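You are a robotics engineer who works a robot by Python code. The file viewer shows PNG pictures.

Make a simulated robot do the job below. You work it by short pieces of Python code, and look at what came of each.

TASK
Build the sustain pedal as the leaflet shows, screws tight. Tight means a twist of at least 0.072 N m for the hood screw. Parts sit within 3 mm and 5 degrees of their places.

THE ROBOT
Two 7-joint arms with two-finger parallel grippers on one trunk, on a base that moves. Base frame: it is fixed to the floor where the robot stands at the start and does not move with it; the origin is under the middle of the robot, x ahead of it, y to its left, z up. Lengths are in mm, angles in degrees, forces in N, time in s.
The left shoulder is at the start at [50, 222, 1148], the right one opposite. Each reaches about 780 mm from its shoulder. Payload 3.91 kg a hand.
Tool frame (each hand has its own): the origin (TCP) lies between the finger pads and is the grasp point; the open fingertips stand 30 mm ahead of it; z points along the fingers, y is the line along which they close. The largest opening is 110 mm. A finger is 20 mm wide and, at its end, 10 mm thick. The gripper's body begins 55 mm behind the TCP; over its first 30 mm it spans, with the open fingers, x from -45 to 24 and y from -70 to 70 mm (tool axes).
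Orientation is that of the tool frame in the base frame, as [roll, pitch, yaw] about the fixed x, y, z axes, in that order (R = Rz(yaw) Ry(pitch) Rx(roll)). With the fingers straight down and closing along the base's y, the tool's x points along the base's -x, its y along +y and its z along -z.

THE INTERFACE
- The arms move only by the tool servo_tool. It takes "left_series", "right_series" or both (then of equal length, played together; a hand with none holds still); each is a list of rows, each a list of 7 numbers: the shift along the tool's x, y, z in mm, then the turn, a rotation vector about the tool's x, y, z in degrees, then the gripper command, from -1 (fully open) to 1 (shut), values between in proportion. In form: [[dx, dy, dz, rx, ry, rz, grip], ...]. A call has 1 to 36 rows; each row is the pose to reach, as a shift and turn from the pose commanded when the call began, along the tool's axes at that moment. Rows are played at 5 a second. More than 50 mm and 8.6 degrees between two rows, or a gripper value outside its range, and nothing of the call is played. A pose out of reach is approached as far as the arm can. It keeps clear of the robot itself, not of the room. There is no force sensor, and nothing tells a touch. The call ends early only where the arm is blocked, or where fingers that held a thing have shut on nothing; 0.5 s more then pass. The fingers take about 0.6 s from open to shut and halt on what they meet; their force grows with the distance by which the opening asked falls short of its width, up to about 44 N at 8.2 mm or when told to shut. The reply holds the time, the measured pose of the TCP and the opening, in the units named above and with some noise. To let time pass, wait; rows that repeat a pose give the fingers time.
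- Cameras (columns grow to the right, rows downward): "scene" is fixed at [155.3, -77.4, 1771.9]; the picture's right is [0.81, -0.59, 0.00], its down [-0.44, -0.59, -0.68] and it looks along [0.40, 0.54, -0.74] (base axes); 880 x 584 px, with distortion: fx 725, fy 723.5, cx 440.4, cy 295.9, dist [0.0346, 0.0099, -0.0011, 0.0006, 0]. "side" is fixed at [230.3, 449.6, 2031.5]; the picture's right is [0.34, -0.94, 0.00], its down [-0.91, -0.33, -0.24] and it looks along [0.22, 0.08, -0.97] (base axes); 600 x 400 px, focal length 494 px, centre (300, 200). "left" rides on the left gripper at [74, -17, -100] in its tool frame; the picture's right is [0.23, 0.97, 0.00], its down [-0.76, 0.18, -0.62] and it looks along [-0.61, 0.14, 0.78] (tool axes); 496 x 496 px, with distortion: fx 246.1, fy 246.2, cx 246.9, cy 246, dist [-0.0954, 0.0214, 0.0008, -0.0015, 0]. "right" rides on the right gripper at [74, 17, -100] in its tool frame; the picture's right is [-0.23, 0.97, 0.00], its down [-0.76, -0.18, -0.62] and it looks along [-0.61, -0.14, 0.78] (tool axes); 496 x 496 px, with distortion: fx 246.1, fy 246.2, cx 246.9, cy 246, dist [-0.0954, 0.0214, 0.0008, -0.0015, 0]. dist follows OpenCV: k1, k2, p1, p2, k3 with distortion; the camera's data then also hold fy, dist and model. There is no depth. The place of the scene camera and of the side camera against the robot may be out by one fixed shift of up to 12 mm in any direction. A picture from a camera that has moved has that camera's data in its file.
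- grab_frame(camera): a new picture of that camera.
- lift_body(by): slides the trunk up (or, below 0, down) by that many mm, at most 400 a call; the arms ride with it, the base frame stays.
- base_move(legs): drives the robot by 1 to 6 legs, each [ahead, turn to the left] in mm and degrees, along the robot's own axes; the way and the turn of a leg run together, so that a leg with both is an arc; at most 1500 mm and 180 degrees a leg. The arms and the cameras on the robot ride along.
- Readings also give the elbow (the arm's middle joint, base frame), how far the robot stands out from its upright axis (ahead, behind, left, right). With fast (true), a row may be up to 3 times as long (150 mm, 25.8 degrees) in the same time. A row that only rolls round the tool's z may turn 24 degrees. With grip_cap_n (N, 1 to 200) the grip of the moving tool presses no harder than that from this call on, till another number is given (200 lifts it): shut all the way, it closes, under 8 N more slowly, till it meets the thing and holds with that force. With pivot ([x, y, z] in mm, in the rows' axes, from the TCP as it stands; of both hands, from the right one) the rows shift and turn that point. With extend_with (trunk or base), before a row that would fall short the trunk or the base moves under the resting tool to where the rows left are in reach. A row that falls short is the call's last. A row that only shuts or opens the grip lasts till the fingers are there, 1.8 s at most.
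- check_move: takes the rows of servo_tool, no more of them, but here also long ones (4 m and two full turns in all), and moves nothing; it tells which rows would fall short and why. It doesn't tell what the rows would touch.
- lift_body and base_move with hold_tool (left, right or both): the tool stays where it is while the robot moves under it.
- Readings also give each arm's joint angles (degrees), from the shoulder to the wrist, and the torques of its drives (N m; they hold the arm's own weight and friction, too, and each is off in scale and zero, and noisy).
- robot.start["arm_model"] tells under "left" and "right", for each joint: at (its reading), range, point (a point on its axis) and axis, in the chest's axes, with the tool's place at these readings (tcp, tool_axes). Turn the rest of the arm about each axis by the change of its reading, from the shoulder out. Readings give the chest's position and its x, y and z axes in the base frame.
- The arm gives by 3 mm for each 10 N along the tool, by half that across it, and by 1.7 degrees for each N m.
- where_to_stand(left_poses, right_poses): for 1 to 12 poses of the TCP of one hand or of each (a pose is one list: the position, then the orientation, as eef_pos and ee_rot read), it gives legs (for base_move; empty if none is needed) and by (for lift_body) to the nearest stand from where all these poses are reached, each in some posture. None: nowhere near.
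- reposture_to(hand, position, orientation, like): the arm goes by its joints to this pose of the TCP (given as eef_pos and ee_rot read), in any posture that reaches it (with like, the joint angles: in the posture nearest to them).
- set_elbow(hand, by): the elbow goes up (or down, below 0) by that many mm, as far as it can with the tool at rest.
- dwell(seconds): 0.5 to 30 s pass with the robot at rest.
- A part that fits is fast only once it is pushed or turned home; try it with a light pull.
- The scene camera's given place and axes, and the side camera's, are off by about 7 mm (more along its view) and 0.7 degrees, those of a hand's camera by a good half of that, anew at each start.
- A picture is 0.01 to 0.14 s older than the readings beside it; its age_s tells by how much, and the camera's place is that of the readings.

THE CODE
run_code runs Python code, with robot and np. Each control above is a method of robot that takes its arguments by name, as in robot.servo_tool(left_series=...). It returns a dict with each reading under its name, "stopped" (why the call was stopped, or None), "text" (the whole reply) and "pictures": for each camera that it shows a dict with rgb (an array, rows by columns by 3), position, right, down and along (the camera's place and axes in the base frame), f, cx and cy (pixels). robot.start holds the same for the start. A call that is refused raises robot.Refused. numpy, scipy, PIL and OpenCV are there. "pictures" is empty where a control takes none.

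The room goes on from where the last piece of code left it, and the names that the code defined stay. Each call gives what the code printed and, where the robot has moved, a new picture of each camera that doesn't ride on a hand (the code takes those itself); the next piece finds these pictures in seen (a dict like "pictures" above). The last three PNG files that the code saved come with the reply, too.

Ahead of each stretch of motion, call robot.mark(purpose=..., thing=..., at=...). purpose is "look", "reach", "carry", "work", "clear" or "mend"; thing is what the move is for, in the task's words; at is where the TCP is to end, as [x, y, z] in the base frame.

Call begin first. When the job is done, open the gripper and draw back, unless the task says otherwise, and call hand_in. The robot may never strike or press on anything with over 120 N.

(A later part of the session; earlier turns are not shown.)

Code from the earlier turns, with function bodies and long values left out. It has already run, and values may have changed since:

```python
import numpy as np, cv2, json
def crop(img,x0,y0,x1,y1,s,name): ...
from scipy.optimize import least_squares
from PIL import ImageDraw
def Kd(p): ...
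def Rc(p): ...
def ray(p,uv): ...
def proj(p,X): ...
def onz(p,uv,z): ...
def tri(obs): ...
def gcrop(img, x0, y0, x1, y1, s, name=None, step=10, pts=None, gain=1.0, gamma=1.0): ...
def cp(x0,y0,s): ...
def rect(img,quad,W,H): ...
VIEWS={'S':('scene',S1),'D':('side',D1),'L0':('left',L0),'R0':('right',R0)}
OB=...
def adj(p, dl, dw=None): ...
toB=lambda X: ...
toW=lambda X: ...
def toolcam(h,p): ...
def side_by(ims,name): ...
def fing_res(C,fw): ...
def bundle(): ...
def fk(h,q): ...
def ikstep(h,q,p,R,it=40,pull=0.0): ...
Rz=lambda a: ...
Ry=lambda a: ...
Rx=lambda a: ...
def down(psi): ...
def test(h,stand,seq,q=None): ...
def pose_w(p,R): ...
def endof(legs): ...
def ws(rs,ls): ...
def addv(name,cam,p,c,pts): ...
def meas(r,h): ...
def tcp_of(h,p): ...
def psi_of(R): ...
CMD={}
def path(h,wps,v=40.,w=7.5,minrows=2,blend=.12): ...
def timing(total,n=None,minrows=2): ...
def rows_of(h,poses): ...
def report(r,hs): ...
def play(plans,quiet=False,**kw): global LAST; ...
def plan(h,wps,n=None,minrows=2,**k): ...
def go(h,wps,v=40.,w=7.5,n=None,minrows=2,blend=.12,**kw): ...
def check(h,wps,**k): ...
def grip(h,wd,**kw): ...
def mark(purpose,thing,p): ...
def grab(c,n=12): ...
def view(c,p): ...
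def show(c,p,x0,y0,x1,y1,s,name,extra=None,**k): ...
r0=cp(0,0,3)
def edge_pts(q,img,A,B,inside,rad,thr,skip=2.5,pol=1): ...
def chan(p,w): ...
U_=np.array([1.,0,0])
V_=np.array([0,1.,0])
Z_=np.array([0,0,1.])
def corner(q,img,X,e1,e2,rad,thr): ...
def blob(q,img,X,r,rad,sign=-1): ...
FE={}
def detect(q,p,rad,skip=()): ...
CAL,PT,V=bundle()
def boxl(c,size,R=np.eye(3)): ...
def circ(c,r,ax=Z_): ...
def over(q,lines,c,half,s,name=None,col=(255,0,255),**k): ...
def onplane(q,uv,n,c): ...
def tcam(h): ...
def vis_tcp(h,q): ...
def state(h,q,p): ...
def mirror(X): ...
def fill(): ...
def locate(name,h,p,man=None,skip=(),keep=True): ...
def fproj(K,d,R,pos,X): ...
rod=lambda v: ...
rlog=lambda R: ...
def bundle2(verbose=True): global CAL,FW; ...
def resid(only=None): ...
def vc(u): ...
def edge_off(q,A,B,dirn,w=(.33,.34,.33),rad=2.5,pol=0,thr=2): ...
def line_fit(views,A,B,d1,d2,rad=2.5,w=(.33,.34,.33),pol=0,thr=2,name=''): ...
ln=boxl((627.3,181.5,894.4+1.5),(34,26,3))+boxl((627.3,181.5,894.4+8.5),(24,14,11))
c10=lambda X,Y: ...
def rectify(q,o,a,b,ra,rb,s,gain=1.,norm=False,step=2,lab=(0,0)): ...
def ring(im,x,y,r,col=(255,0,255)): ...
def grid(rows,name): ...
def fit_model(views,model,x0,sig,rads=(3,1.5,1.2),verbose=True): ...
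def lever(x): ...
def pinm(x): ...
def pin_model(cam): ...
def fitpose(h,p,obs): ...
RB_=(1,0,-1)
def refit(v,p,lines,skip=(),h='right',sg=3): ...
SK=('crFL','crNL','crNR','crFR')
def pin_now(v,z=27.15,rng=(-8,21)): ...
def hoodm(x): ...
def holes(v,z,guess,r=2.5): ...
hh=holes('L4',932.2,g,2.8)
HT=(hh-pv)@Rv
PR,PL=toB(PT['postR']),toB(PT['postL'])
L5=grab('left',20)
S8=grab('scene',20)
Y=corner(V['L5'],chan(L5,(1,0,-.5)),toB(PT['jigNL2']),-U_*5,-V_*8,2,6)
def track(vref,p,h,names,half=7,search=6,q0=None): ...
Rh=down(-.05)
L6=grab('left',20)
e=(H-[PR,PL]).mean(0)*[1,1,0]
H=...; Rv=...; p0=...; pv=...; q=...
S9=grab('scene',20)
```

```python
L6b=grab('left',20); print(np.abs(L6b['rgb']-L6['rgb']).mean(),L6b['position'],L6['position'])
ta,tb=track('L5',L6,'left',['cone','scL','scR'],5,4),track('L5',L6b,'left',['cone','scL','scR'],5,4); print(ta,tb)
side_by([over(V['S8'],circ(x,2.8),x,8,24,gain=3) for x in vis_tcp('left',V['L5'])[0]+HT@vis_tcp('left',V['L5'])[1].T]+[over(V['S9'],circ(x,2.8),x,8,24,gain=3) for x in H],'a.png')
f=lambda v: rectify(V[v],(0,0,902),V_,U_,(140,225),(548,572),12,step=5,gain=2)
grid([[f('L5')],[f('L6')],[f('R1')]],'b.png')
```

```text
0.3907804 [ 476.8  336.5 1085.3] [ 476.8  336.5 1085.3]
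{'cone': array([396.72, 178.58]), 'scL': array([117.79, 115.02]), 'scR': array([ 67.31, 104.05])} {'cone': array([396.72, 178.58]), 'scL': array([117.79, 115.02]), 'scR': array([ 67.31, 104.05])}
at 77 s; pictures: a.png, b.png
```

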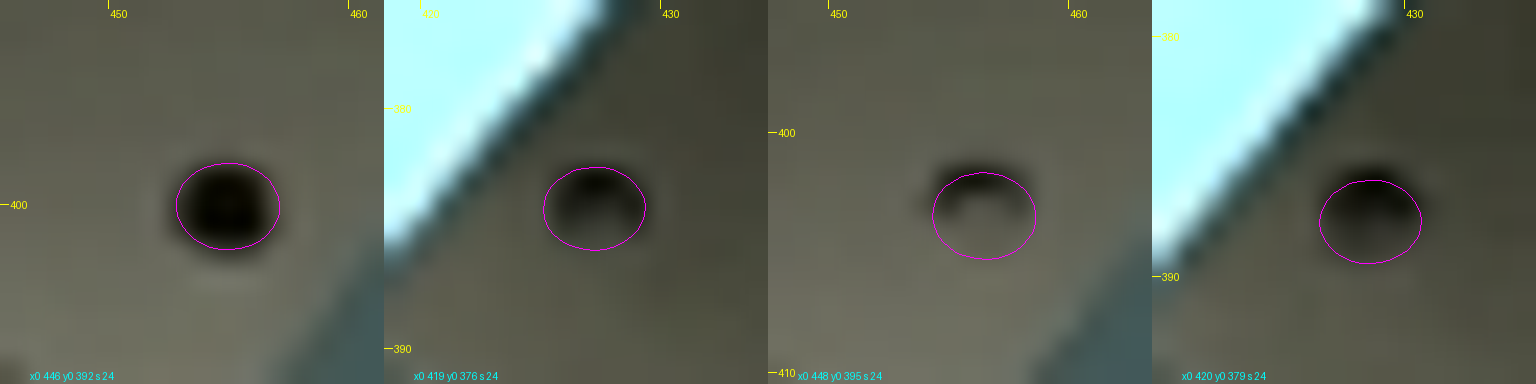

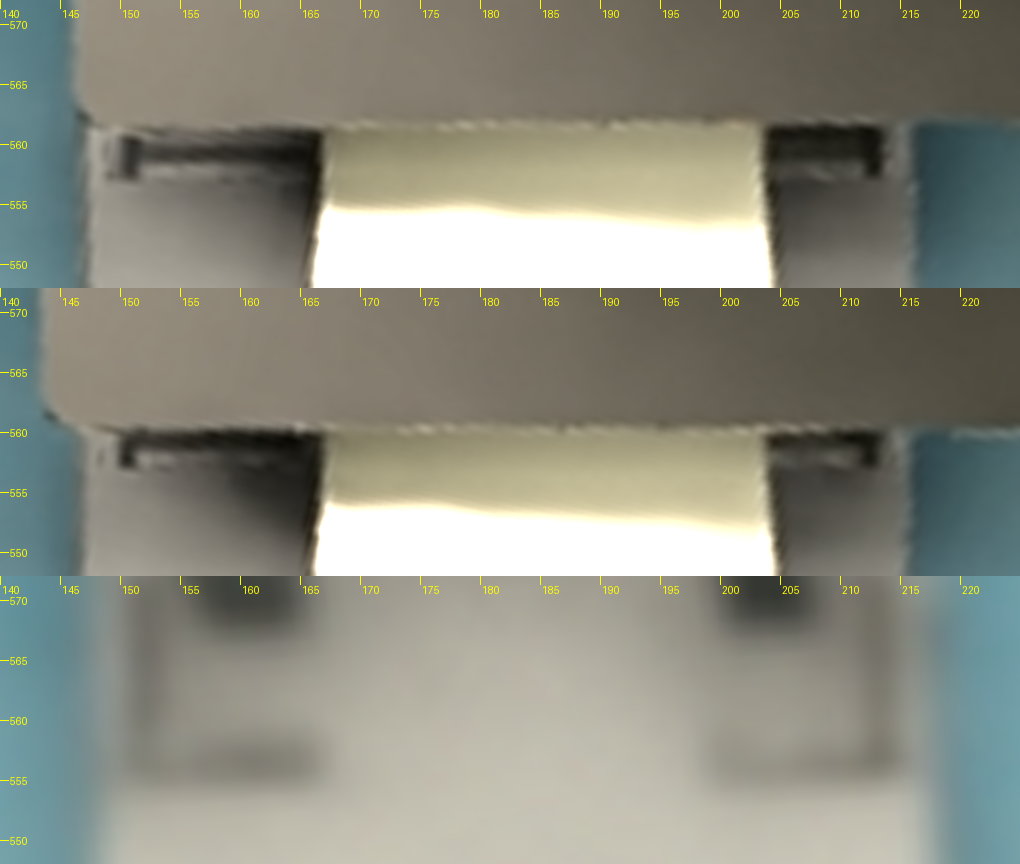

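```python
p0=CMD['left'][0]; d_=np.array([.55,.65,0])
play({'left':[(p0+d_+[0,0,-z],Rh,0) for z in (.8,2.5,5,7)]})
L7=grab('left',20); L7['nocmd']=True; q=locate('L7','left',L7,track('L5',L7,'left',['cone','scL','scR'],half=5,search=4),skip=SK+('postL','postR'))
pv,Rv=vis_tcp('left',q); H=pv+HT@Rv.T; print(H-[PR,PL])
eR,eL=edge_off(q,(522,145.8,896.1),(552,145.7,896.1),V_,RB_,pol=-1),edge_off(q,(522,217.8,896.1),(552,217.7,896.1),V_,RB_,pol=1); print(eR,eL)
e=(H-[PR,PL]).mean(0)*[1,1,0]+V_*(.3-(eR[0]+eL[0])/2); print(e)
if pv[2]-CMD['left'][0][2]<1 and np.abs(e).max()<1.1:
    p0=CMD['left'][0]
    go('left',[(p0-e*.5+[0,0,-(H[0,2]-937.1)-1],Rh,0)],v=7)
    L8=grab('left',40); L8['nocmd']=True; q=locate('L8','left',L8,track('L5',L8,'left',['cone','scL','scR'],half=5,search=4),skip=SK+('postL','postR'),keep=False)
    pv,Rv=vis_tcp('left',q); H=pv+HT@Rv.T; print(H-[PR,PL])
    side_by([over(q,circ(x,2.3),x,14,20,gain=4) for x in(PR,PL)],'a.png')
    S9=grab('scene',20); gcrop(S9['rgb'],390,330,530,480,6,'b.png',gain=1.6)
```

```text
t 78.1 left at [632.27 181.82 978.9 ] psi -0.0 off [-0.41  0.83  0.36] [0.   0.2  0.05] w 59.9 
   q [96.5, 9.0, -94.6, 82.0, 97.0, -87.5, 63.6] tau [13.41, 0.43, 6.36, -0.78, 0.0, 0.05, 0.03] chest z 1147.9
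L7 w [-0.64 -0.11 -1.15 -0.01  0.   -0.04] {'cone': (-0.2, 0.1), 'scL': (0.4, -0.3), 'scR': (-0.2, 0.2)}
cmd [632.68 180.99 978.54] | vis off [ 0.68  0.37 -0.55] [-0.01  0.2   0.04] | cam-read off [1.31 0.34 0.61] [0.   0.19 0.08] | read off [-0.41  0.83  0.36] [0.   0.2  0.05]
[[ 0.46 -0.6  36.16]
 [ 0.04 -0.55 36.09]]
[0.11 0.3  0.02 0.58] [-0.12 -0.29  0.03  0.95]
[ 0.25 -0.27  0.  ]
t 80.0 left at [632.98 180.52 946.2 ] psi -0.0 off [ 0.42 -0.61  1.8 ] [0.   0.3  0.05] w 59.9 
   q [93.1, 8.9, -96.4, 82.1, 94.0, -84.8, 63.8] tau [13.04, 0.59, 6.42, -0.9, -0.01, 0.22, -0.02] chest z 1147.9
L8 w [-0.32  1.36 -2.3  -0.02  0.04  0.03] {'cone': (-0.2, 0.1), 'scL': (0.5, -0.6), 'scR': (-0.2, 0.3)}
cmd [632.56 181.13 944.4 ] | vis off [0.95 0.16 0.28] [ 0.01  0.25 -0.05] | cam-read off [ 0.9  -1.27  2.64] [ 0.02  0.21 -0.08] | read off [ 0.42 -0.61  1.8 ] [0.   0.3  0.05]
[[ 0.57 -0.58  2.89]
 [ 0.21 -0.53  2.83]]
at 80 s; pictures: scene, side, a.png, b.png
```

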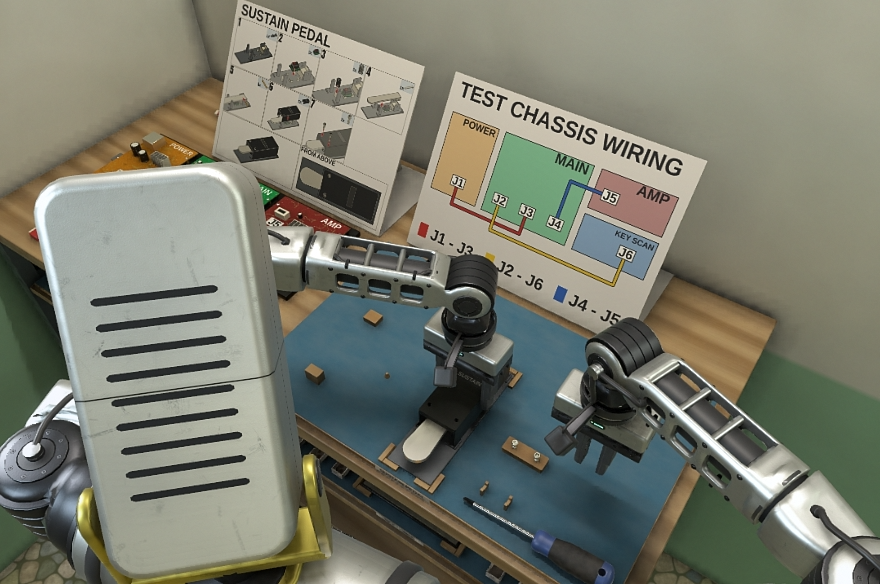

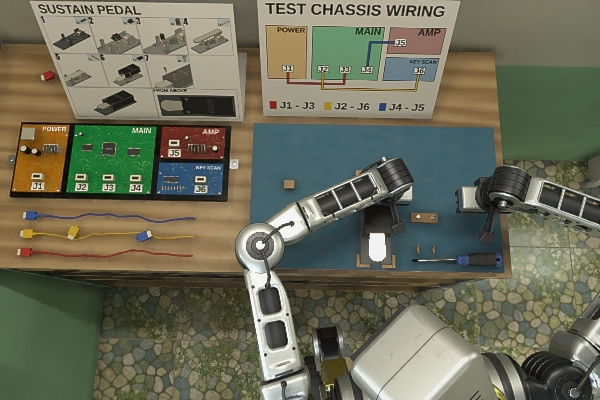

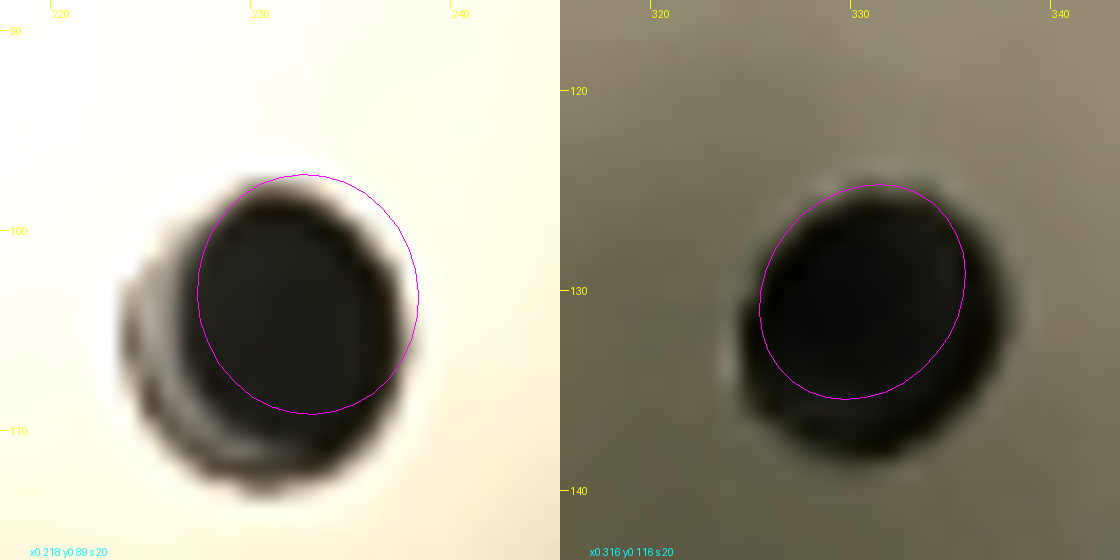

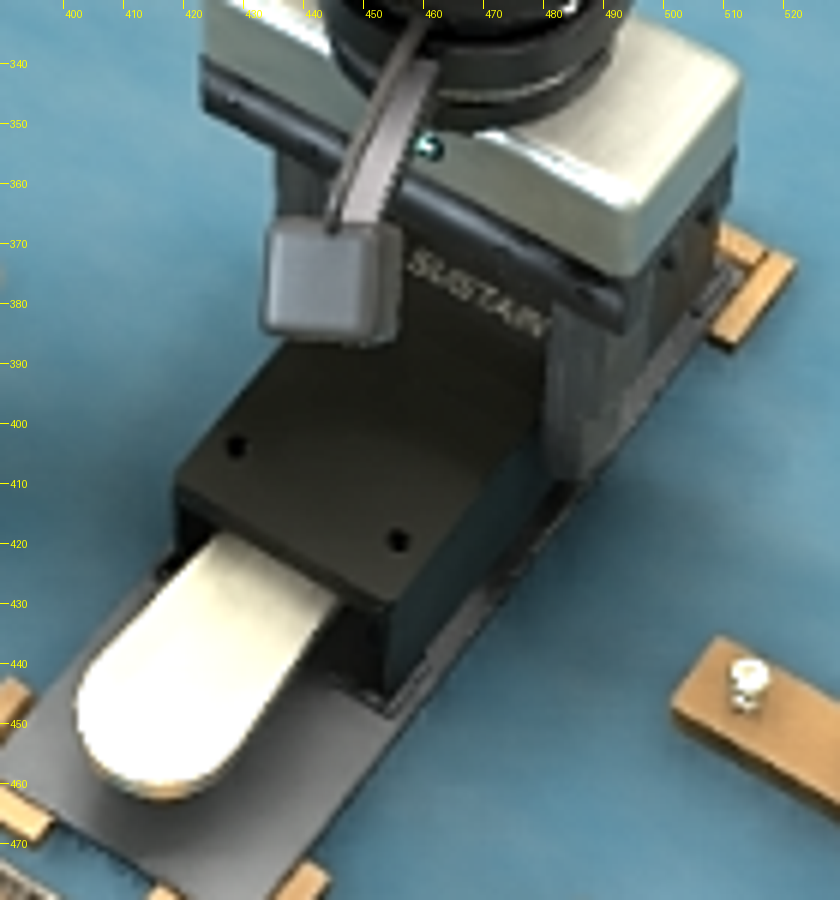

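```python
def scr(c,zt,r=4.6,hh=3.5,rs=2.4,zb=899.4):
    return circ([c[0],c[1],zt],r)+circ([c[0],c[1],zt-hh],r)+circ([c[0],c[1],zb],rs)
rows=[]
for n in ('scL','scR'):
    c=toB(PT[n]); rows.append([over(V[v],scr(c,912),c-[0,0,3],16,10,gain=1.2) for v in ('L8','R4','R5','Rw','R21')])
c=toB(PT['scL']); rows.append([over(V[v],[],c-[0,0,3],16,10,gain=1.2) for v in ('L8','R4','R5','Rw','R21')])
grid(rows,'a.png')
```

```text
at 80 s; pictures: a.png
```

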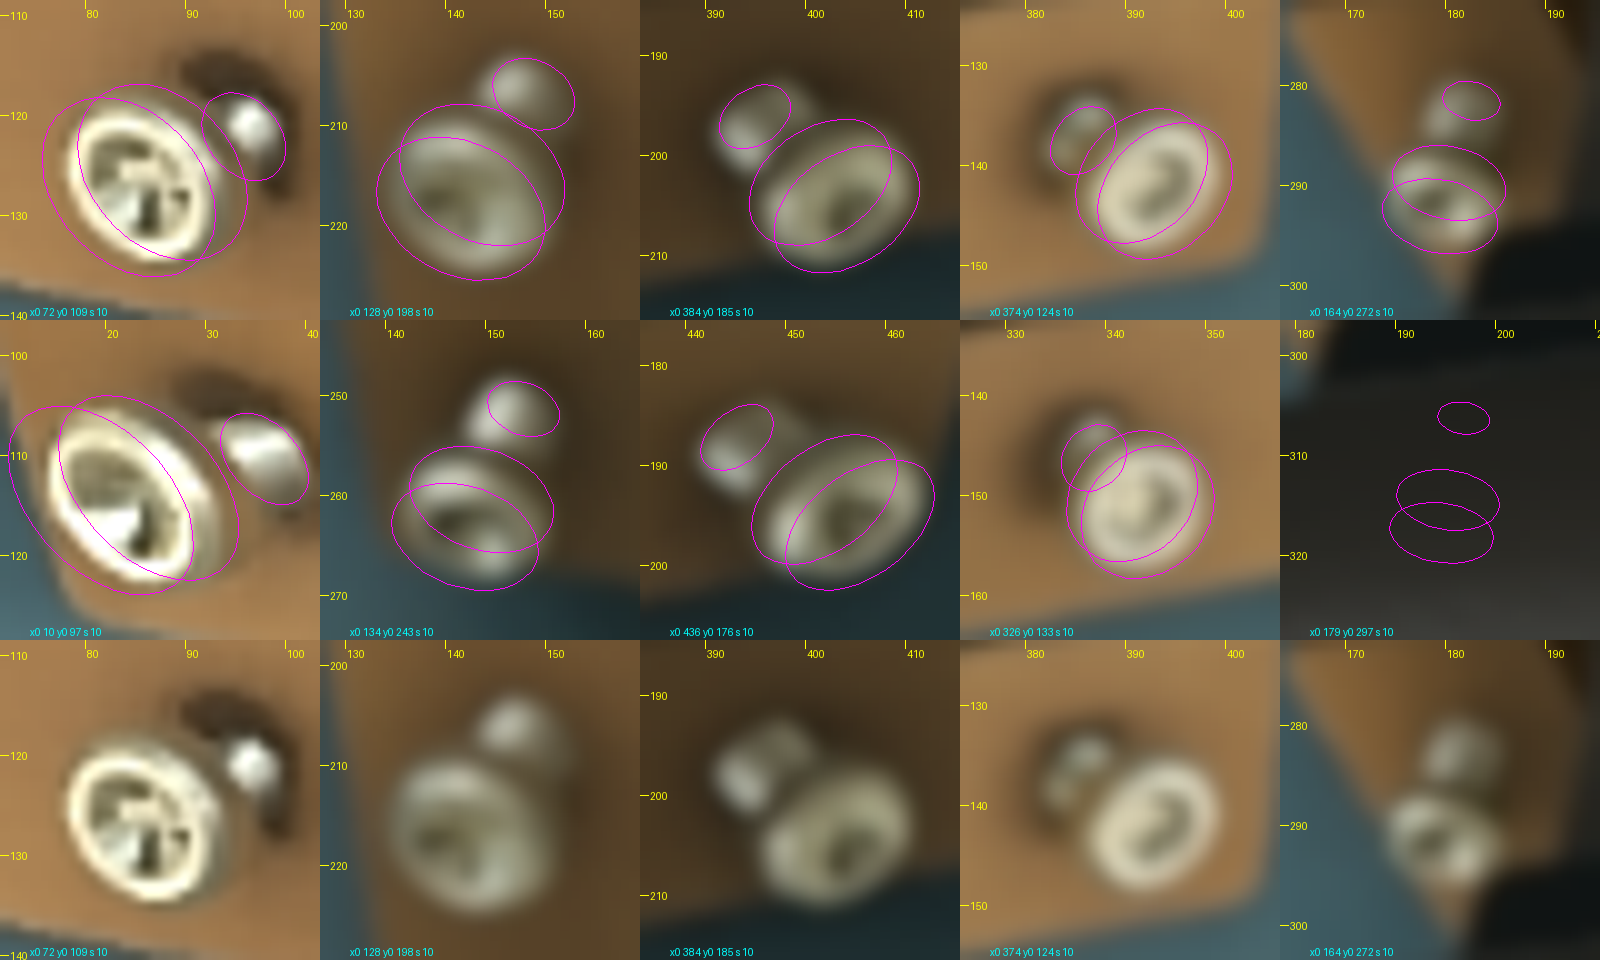

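```python
for n in ('L5','L6','L7'):
    VIEWS.pop(n,None)
    for k in OB: OB[k].pop(n,None)
p0=CMD['left'][0]; Rw_=Rx(-35)@down(0); pwatch=np.array([619,350,957.])
wpl=[(p0+[0,0,40],None,76,20),(p0+[-5,85,50],Rx(-12)@down(0),60),(pwatch,Rw_,30)]
assert 'every row' in check('left',wpl,v=30)
mark('clear','hood',pwatch)
play({'left':[(p0+[0,0,.5],Rh,76)]},quiet=True)
a=plan('left',wpl,v=30); s1=np.r_[toB(PT['scR'])[:2],936.2]
b=plan('right',[(s1+[0,0,16],down(0),20)],v=25)
play({'left':a,'right':[tuple(CMD['right'])]*(len(a)-len(b))+b})
L9=grab('left',20); locate('L9','left',L9,skip=SK+('postL','postR'))
R23=grab('right',30); SK2=SK+('postL','postR')
gcrop(L9['rgb'],0,0,496,330,2.5,'a.png',gain=1.3,step=20); gcrop(R23['rgb'],0,0,496,330,2.5,'b.png',gain=1.3,step=20)
locate('R23','right',R23,skip=SK2);
```

```text
10 rows: every row is in reach
t 83.5 left at [619.14 350.07 956.5 ] psi 0.1 off [ 0.14  0.07 -0.5 ] [ 0.  -0.2  0.1] w 30.5 
   q [79.7, 50.1, -82.3, 93.2, 113.4, -71.4, 28.7] tau [11.27, 0.12, 6.79, -0.05, 0.57, 0.19, -0.03] chest z 1149.4
t 83.5 right at [604.64  49.08 952.  ] psi 0.1 off [-0.24 -0.62 -0.2 ] [-0.1  0.1  0.1] w 17.9 
   q [94.3, 42.2, -96.4, 112.2, -88.4, 85.6, -101.4] tau [12.72, 0.83, 7.06, 0.64, 0.13, 0.03, -0.08] chest z 1149.4
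L9 w [-0.82  0.33 -0.33  0.03  0.08 -0.  ] {'blkNR': (-0.3, -0.5), 'blkNL': (0.4, -0.2), 'blkFR': (-0.6, 0.1), 'jigFL': (0.5, -0.2), 'jigFL2': (0.6, 0.2), 'blkFL': (0.1, 0.8)}
cmd [619. 350. 957.] | vis off [ 0.32  0.72 -0.03] [ 0.12 -0.12  0.18] | cam-read off [1.1  0.06 0.42] [ 0.07 -0.19  0.18] | read off [ 0.14  0.07 -0.5 ] [ 0.  -0.2  0.1]
R23 w [-0.04 -1.73  0.84 -0.04  0.02 -0.02] {'jigFR2': (-0.1, -0.0)}
cmd [604.88  49.7  952.2 ] | vis off [-0.18 -0.4  -0.33] [-0.1   0.07  0.09] | cam-read off [ 0.48  1.3  -1.13] [-0.06  0.04  0.11] | read off [-0.24 -0.62 -0.2 ] [-0.1  0.1  0.1]
at 83 s; pictures: scene, side, a.png, b.png
```

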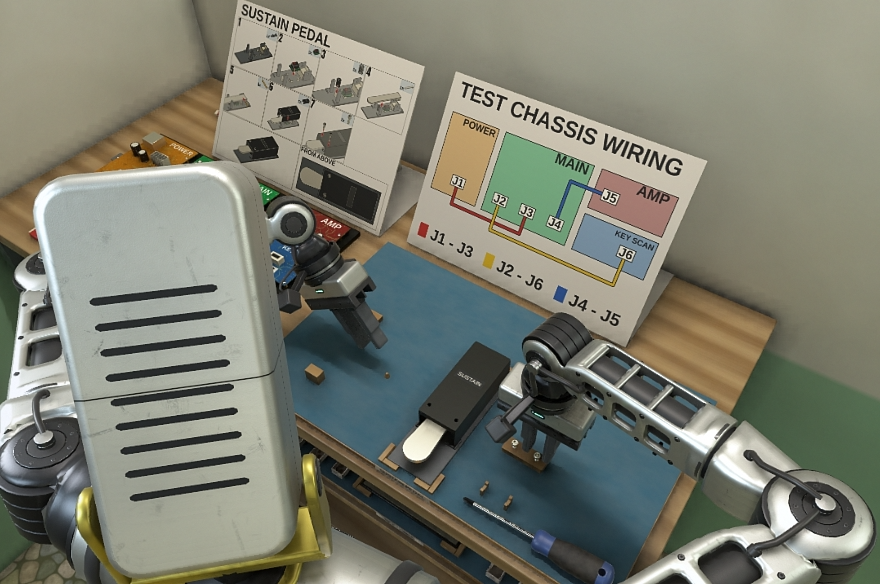

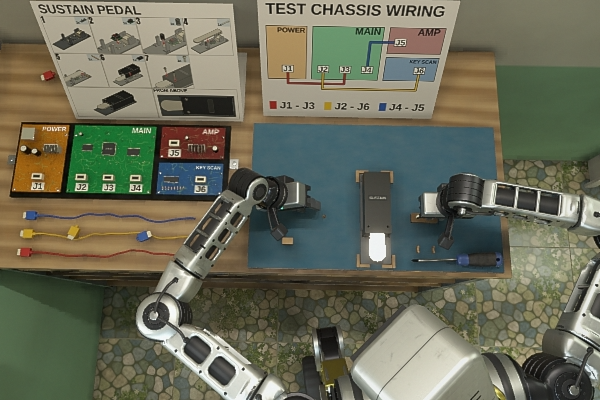

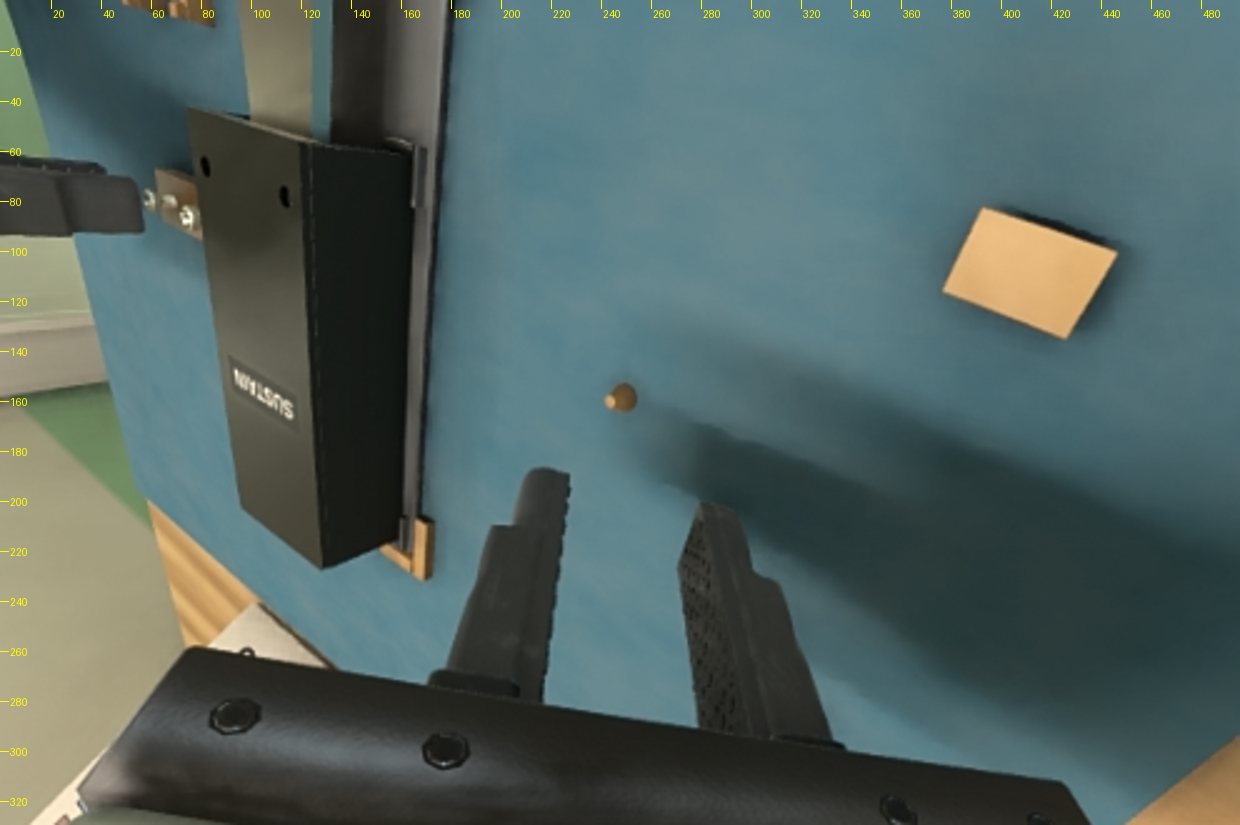

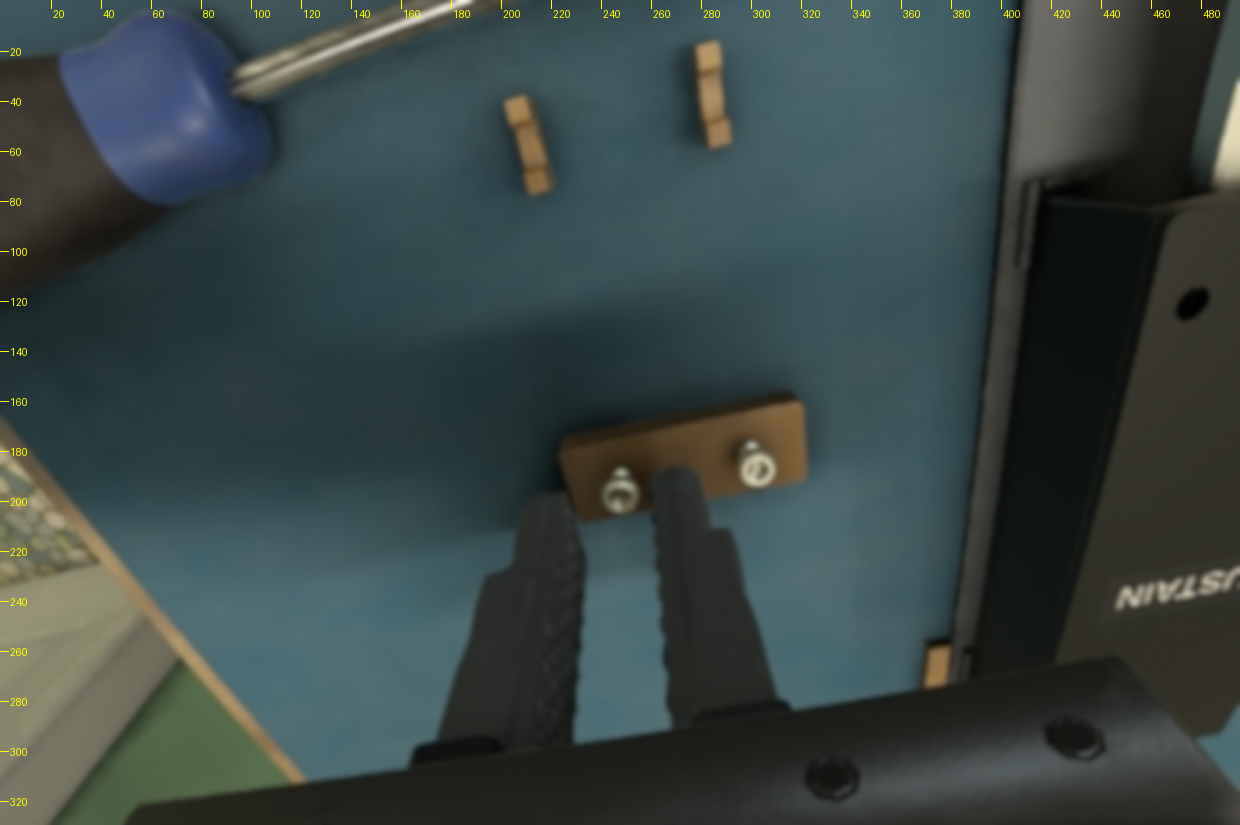

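```python
c25=cp(0,0,2.5)
q=locate('R23','right',R23,{'scR':c25(620,495),'scL':c25(757,468)},skip=SK2)
pv,Rv=vis_tcp('right',q)
Hn=holes('L9',937,[PR,PL],2.8); print('hood holes by L9',Hn,'by R23',holes('R23',937,[PR],2.8))
S10=grab('scene',20); V['S10']=adj(S10,CAL['scene']); print('scene',holes('S10',937,[PR,PL],2.8))
p0=CMD['right'][0]; t=s1-(pv-p0)*[.8,.8,.5]
mark('reach','hood screw',t)
go('right',[(t,down(0),17)],v=8)
R24=grab('right',30); q=locate('R24','right',R24,track('R23',R24,'right',['scL','scR'],5,4),skip=SK2)
pv,Rv=vis_tcp('right',q); print('head in tool',Rv.T@(toB(PT['scR'])-pv))
def lview(n=12):
    p=grab('left',n); q=dict(V['L9']); q['rgb']=p['rgb']; o=detect(q,p,2.5,SK2)
    X=np.array([toW(toB(onz(V['L9'],OB[k]['L9'],PT[k][2]))) for k in o if 'L9' in OB[k]]); uv=np.array([o[k] for k in o if 'L9' in OB[k]])
    if len(X)>=3:
        w=least_squares(lambda w:np.r_[((proj(adj(q,np.zeros(6),w),X)-uv)/.1).ravel(),w/[.5,.5,.5,.05,.05,.05]],np.zeros(6)).x; q=adj(q,np.zeros(6),w)
    return q
ql=lview()
c=toB(PT['scR'])
side_by([over(q,[],c,30,10,gain=1.6),over(ql,[],c,30,10,gain=1.6).rotate(-90)],'a.png')
```

```text
R23 w [ 0.28 -1.53  0.83 -0.06  0.02 -0.01] {'scR': (-0.1, 0.1), 'scL': (0.1, 0.1), 'jigFR2': (-0.1, -0.3)}
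cmd [604.88  49.7  952.2 ] | vis off [ 0.17 -0.33 -0.34] [-0.1   0.08  0.1 ] | cam-read off [ 0.48  1.3  -1.13] [-0.06  0.04  0.11] | read off [-0.24 -0.62 -0.2 ] [-0.1  0.1  0.1]
hood holes by L9 [[575.37 158.07 937.  ]
 [575.49 201.72 937.  ]] by R23 [[575.88 160.04 937.  ]]
scene [[575.02 159.42 937.  ]
 [575.37 203.45 937.  ]]
t 84.6 right at [603.55  48.08 935.6 ] psi 0.1 off [-1.19 -1.88 -0.77] [-0.1  0.1  0.1] w 17.9 
   q [92.5, 42.1, -97.4, 112.0, -90.4, 84.1, -101.3] tau [12.56, 0.81, 7.01, 0.57, 0.12, 0.04, -0.14] chest z 1149.4
R24 w [ 0.37 -0.16  0.91 -0.05  0.04 -0.02] {'scL': (0.1, 0.4), 'scR': (-0.1, -0.2)}
cmd [604.74  49.97 936.37] | vis off [ 0.17 -0.25 -0.07] [-0.05  0.02  0.09] | cam-read off [-0.03  0.1  -0.92] [-0.02 -0.03  0.11] | read off [-1.19 -1.88 -0.77] [-0.1  0.1  0.1]
head in tool [ 0.02  0.01 25.96]
at 85 s; pictures: scene, side, a.png
```

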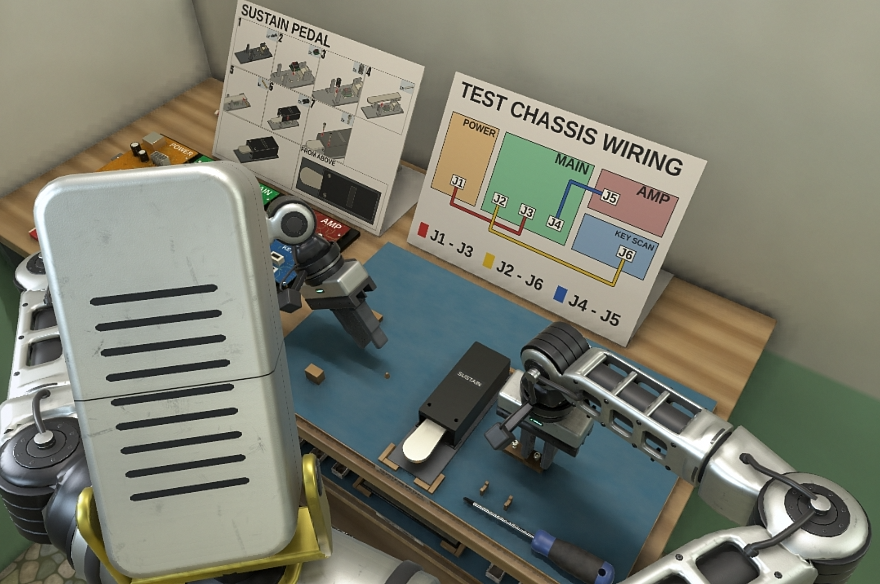

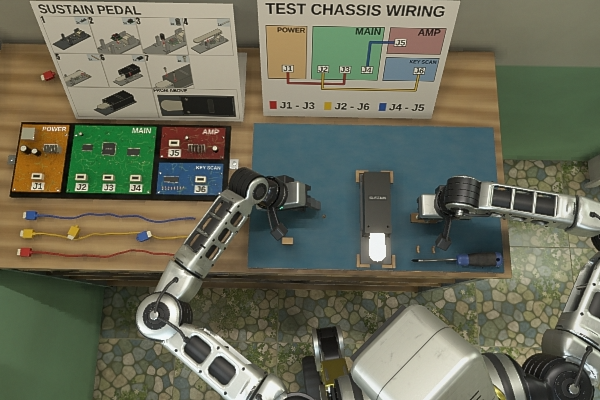

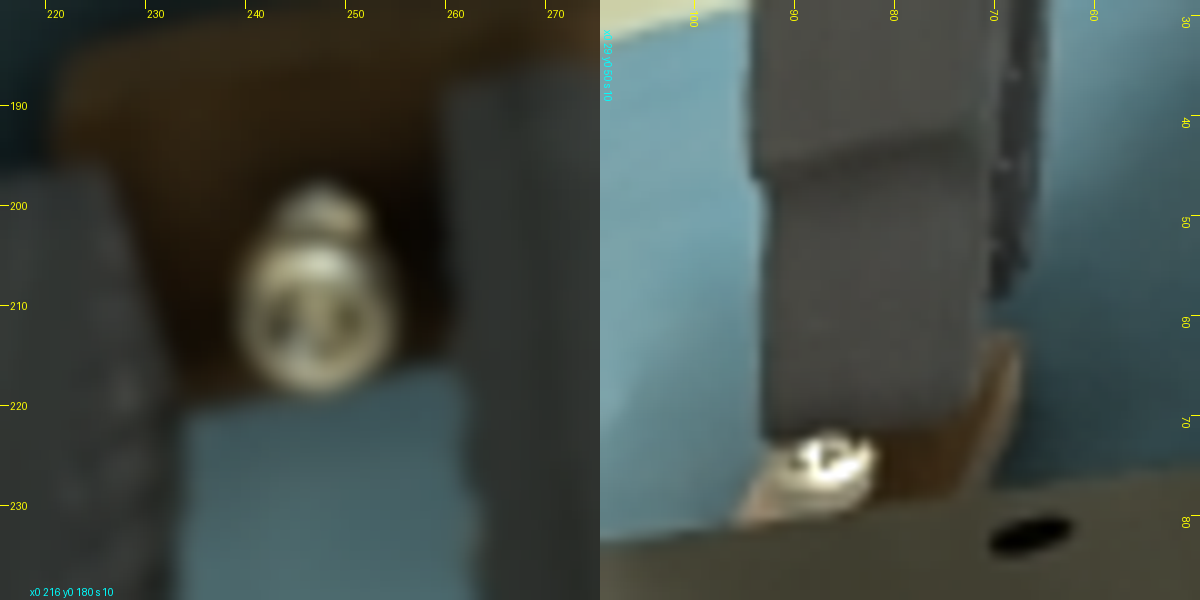

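```python
PT['hdR']=toW([575.15,159.6,937]); PT['hdL']=toW([575.45,203.7,937]); FE['hdR']=('b',2.8); FE['hdL']=('b',2.8)
V['L9']=adj(V['L9'],np.zeros(6),np.r_[toW([-.15,0,-.85]),0,0,0]); print(holes('L9',937,[PR,PL],2.8))
grip('right',0,grip_cap_n=20)
R25=grab('right',20)
p0=CMD['right'][0]; t=np.r_[PR[:2]+[.3,.1],986]
mark('carry','hood screw',t-[0,0,12])
go('right',[(p0+[0,0,16],None,0,6),(p0+[0,0,60],None,0,20),(t+[0,0,10],None,0),(t,None,0,8)],v=25)
R26=grab('right',30); q=locate('R26','right',R26,skip=SK2+('hdR',))
ql=lview()
pv,Rv=vis_tcp('right',q); ln=[np.array([pv+Rv@[0,0,z] for z in(25,45)])]+circ(toB(PT['hdR']),2.8)
side_by([gcrop(R25['rgb'],222,170,272,230,10,gain=1.6),over(q,ln,pv+[0,0,-38],(25,30),10,gain=1.6),over(ql,ln,pv+[0,0,-38],(20,17),15,gain=1.6).rotate(-90,expand=True)],'a.png')
gcrop(R26['rgb'],0,0,496,330,2,'b.png',gain=1.3,step=20)
```

```text
[[574.99 159.79 937.  ]
 [575.12 203.12 937.  ]]
t 85.6 right at [603.65  48.05 935.6 ] psi 0.1 off [-1.1  -1.92 -0.77] [-0.1  0.1  0.1] w 8.3 
   q [92.5, 42.1, -97.4, 112.0, -90.4, 84.1, -101.3] tau [12.86, 0.79, 7.25, 0.31, 0.18, 0.08, -0.11] chest z 1149.4
t 88.5 right at [575.29 160.09 985.7 ] psi 0.1 off [-0.15  0.17 -0.3 ] [-0.1  0.1  0.1] w 8.3 
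   q [97.4, 21.8, -93.1, 104.4, -83.4, 88.1, -88.8] tau [13.07, 0.84, 7.29, -0.34, 0.08, 0.06, -0.11] chest z 1148.4
R26 w [-0.51 -0.55  1.13 -0.04  0.04 -0.02] {'jigNR': (-0.1, -0.3), 'jigNR2': (-0.0, 0.2), 'jigNR3': (0.2, -0.2), 'jigNL2': (0.0, 0.0), 'jigNL3': (-0.2, 0.1), 'jigFL': (-0.0, 0.1), 'jigFL2': (-0.1, 0.2), 'hdL': (0.1, 0.2)}
cmd [575.44 159.93 986.  ] | vis off [-0.16 -0.07  0.51] [-0.07  0.04  0.03] | cam-read off [ 0.59  0.35 -0.57] [-0.05 -0.01  0.05] | read off [-0.15  0.17 -0.3 ] [-0.1  0.1  0.1]
Traceback (most recent call last):
  File "code61", line 10, in <module>
    ql=lview()
  File "code60", line 14, in lview
    X=np.array([toW(toB(onz(V['L9'],OB[k]['L9'],PT[k][2]))) for k in o if 'L9' in OB[k]]); uv=np.array([o[k] for k in o if 'L9' in OB[k]])
                                                                                  ~~^^^
KeyError: 'hdR'
at 88 s; pictures: scene, side
```

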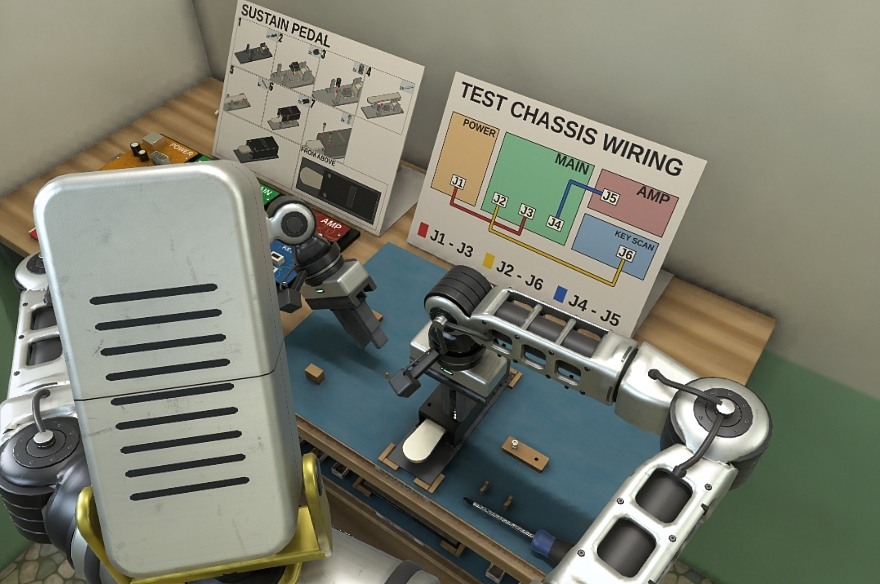

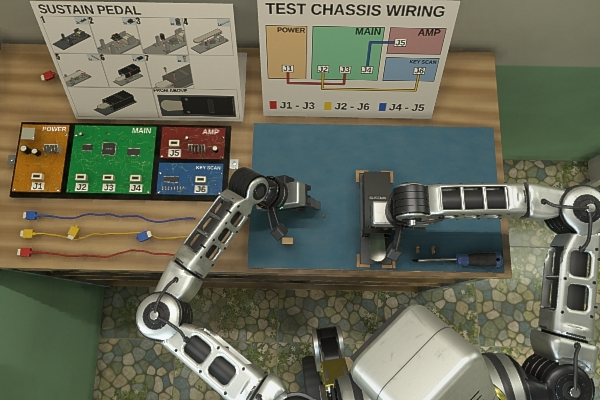

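```python
def set_lref(v):
    global LREF,LPTS
    LREF=V[v]; o=detect(LREF,LREF,3,SK2+('hdL','hdR')); LPTS={k:onz(LREF,uv,PT[k][2]) for k,uv in o.items()}; print(list(o))
def lview(n=12):
    p=grab('left',n); q=dict(LREF); q['rgb']=p['rgb']; o={k:uv for k,uv in detect(q,p,3.5,SK2).items() if k in LPTS}
    if len(o)>=3:
        X=np.array([LPTS[k] for k in o]); uv=np.array(list(o.values()))
        w=least_squares(lambda w:np.r_[((proj(adj(q,np.zeros(6),w),X)-uv)/.1).ravel(),w/[.5,.5,.5,.05,.05,.05]],np.zeros(6),loss='soft_l1').x; q=adj(q,np.zeros(6),w); q['w']=w
    return q
set_lref('L9'); ql=lview(); print(ql.get('w'))
def elev(q,c,zr=(932,962),hw=12,s=16,gain=1.6,axis=True):
    """upright view of the vertical plane through c that faces the camera"""
    dd=np.array(c[:2])-toB(q['position'])[:2]; dd/=np.linalg.norm(dd); a=np.array([dd[1],-dd[0],0])
    im=rectify(q,(c[0],c[1],0),a,Z_,(-hw,hw),zr,s,gain=gain)
    if axis:
        dr=ImageDraw.Draw(im)
        for y in range(0,im.height,12): dr.line([(hw*s,y),(hw*s,y+4)],fill=(255,0,255))
    return im
pv,Rv=vis_tcp('right',V['R26']); ln=[np.array([pv+Rv@[0,0,z] for z in(25,45)])]+circ(toB(PT['hdR']),2.8)
S11=adj(grab('scene'),CAL['scene'])
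side_by([gcrop(R25['rgb'],228,175,268,225,9.6,gain=1.6),gcrop(R26['rgb'],228,175,268,225,9.6,gain=1.6),elev(V['R26'],PR),elev(ql,PR)],'a.png')
```

```text
['blkNR', 'blkNL', 'blkFR', 'jigFL', 'jigFL2', 'blkFL']
[ 0.21 -0.18 -0.01 -0.    0.01 -0.05]
at 88 s; pictures: a.png
```

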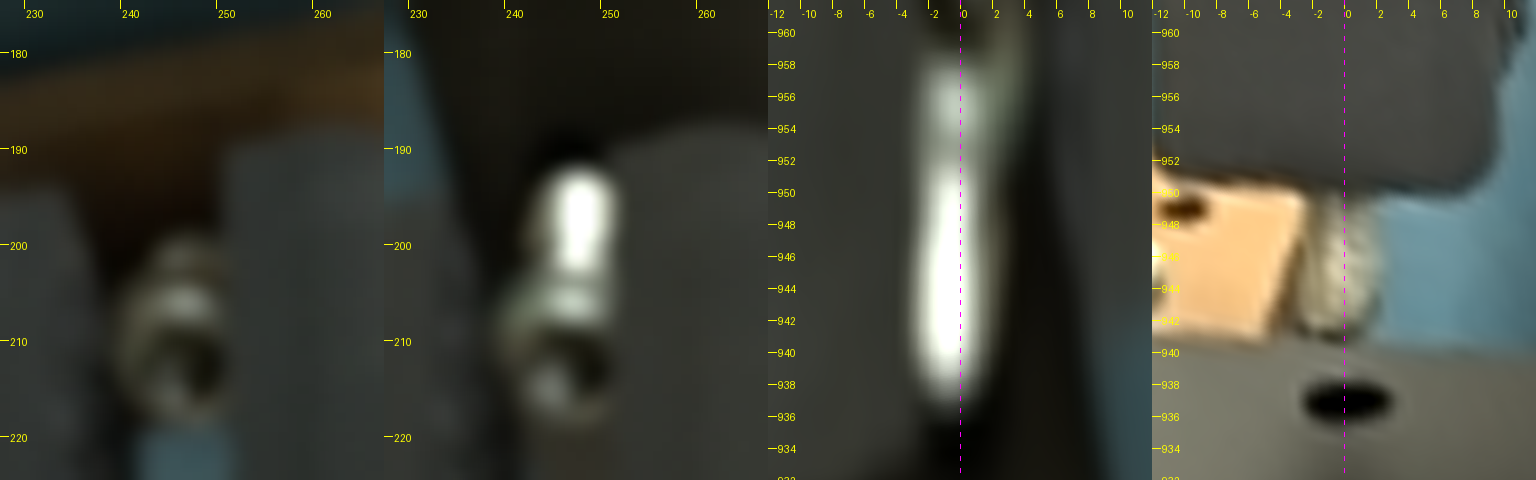

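```python
p0=CMD['right'][0]
go('right',[(p0+[-.4,-.1,-10],None,0)],v=3)
def look_screw(name,hole,skip,zr=(932,962),keep=False):
    p=grab('right',20); p['nocmd']=True; q=locate(name,'right',p,skip=SK2+skip,keep=keep); ql=lview(); V['l'+name]=ql
    side_by([gcrop(p['rgb'],228,175,268,225,9.6,gain=1.8),elev(q,hole,zr),elev(ql,hole,zr)],'a.png'); return q,ql
look_screw('R27',PR,('hdR',));
```

```text
t 89.8 right at [574.36 159.25 975.8 ] psi 0.1 off [-0.68 -0.58 -0.2 ] [-0.1  0.1  0.1] w 8.3 
   q [96.2, 21.8, -93.9, 104.7, -84.8, 87.1, -88.6] tau [12.97, 1.36, 6.96, 0.61, 0.08, 0.0, -0.07] chest z 1148.4
R27 w [ 0.63 -0.63  1.36 -0.05  0.   -0.04] {'jigNR': (-0.1, -0.3), 'jigNR2': (0.1, 0.2), 'jigNR3': (0.3, -0.2), 'jigNL2': (0.0, 0.1), 'jigNL3': (-0.3, 0.2), 'jigFL2': (-0.1, 0.1), 'hdL': (0.0, 0.1)}
cmd [575.04 159.83 976.  ] | vis off [ 0.02 -0.27 -0.39] [-0.07  0.06  0.06] | cam-read off [-0.32  0.66 -1.74] [-0.03  0.04  0.1 ] | read off [-0.68 -0.58 -0.2 ] [-0.1  0.1  0.1]
at 90 s; pictures: scene, side, a.png
```

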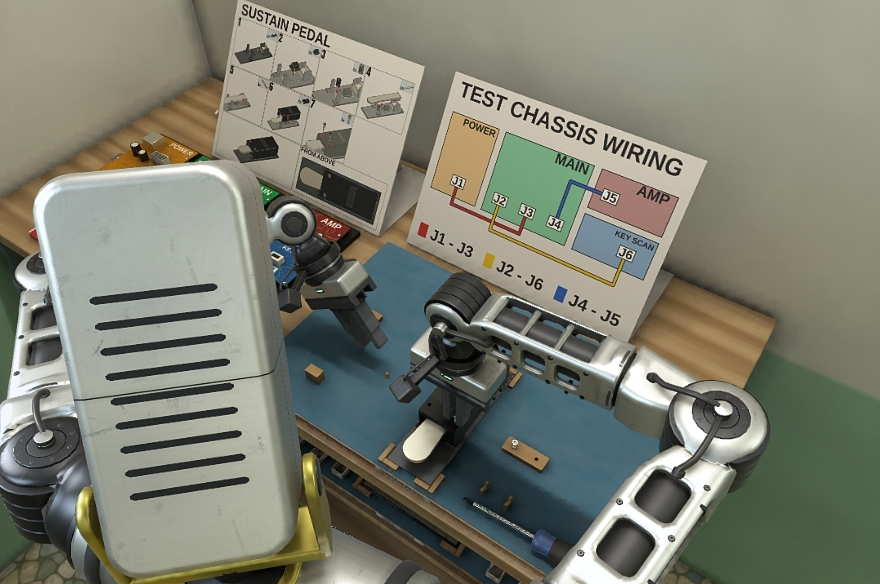

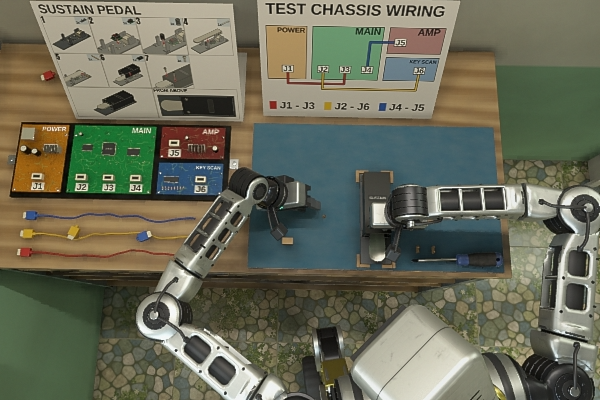

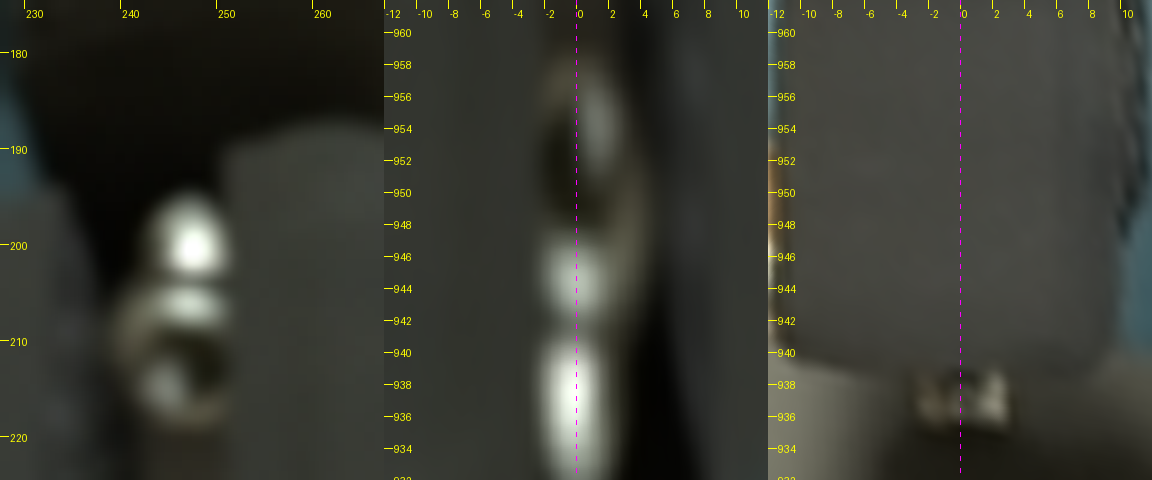

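```python
p0=CMD['right'][0]
go('right',[(p0+[0,.1,-7.5],None,0)],v=3)
look_screw('R28',PR,('hdR',));
```

```text
t 91.0 right at [574.72 160.29 968.4 ] psi 0.1 off [-0.32  0.36 -0.1 ] [-0.1  0.1  0.1] w 8.3 
   q [95.6, 21.7, -94.4, 104.8, -85.6, 86.5, -88.4] tau [12.19, 1.42, 6.5, 0.3, 0.05, -0.14, -0.12] chest z 1148.5
R28 w [ 0.07 -1.19  0.57 -0.06  0.07 -0.05] {'jigNR': (-0.0, -0.4), 'jigNR2': (0.1, 0.1), 'jigNR3': (0.4, -0.3), 'jigNL2': (-0.0, 0.0), 'jigNL3': (-0.3, 0.1), 'jigFL2': (-0.0, -0.1), 'hdL': (-0.2, 0.5)}
cmd [575.04 159.93 968.5 ] | vis off [-0.51  0.08  0.42] [-0.06  0.06  0.05] | cam-read off [-0.03  1.35 -0.05] [-0.03 -0.03  0.11] | read off [-0.32  0.36 -0.1 ] [-0.1  0.1  0.1]
at 91 s; pictures: scene, side, a.png
```

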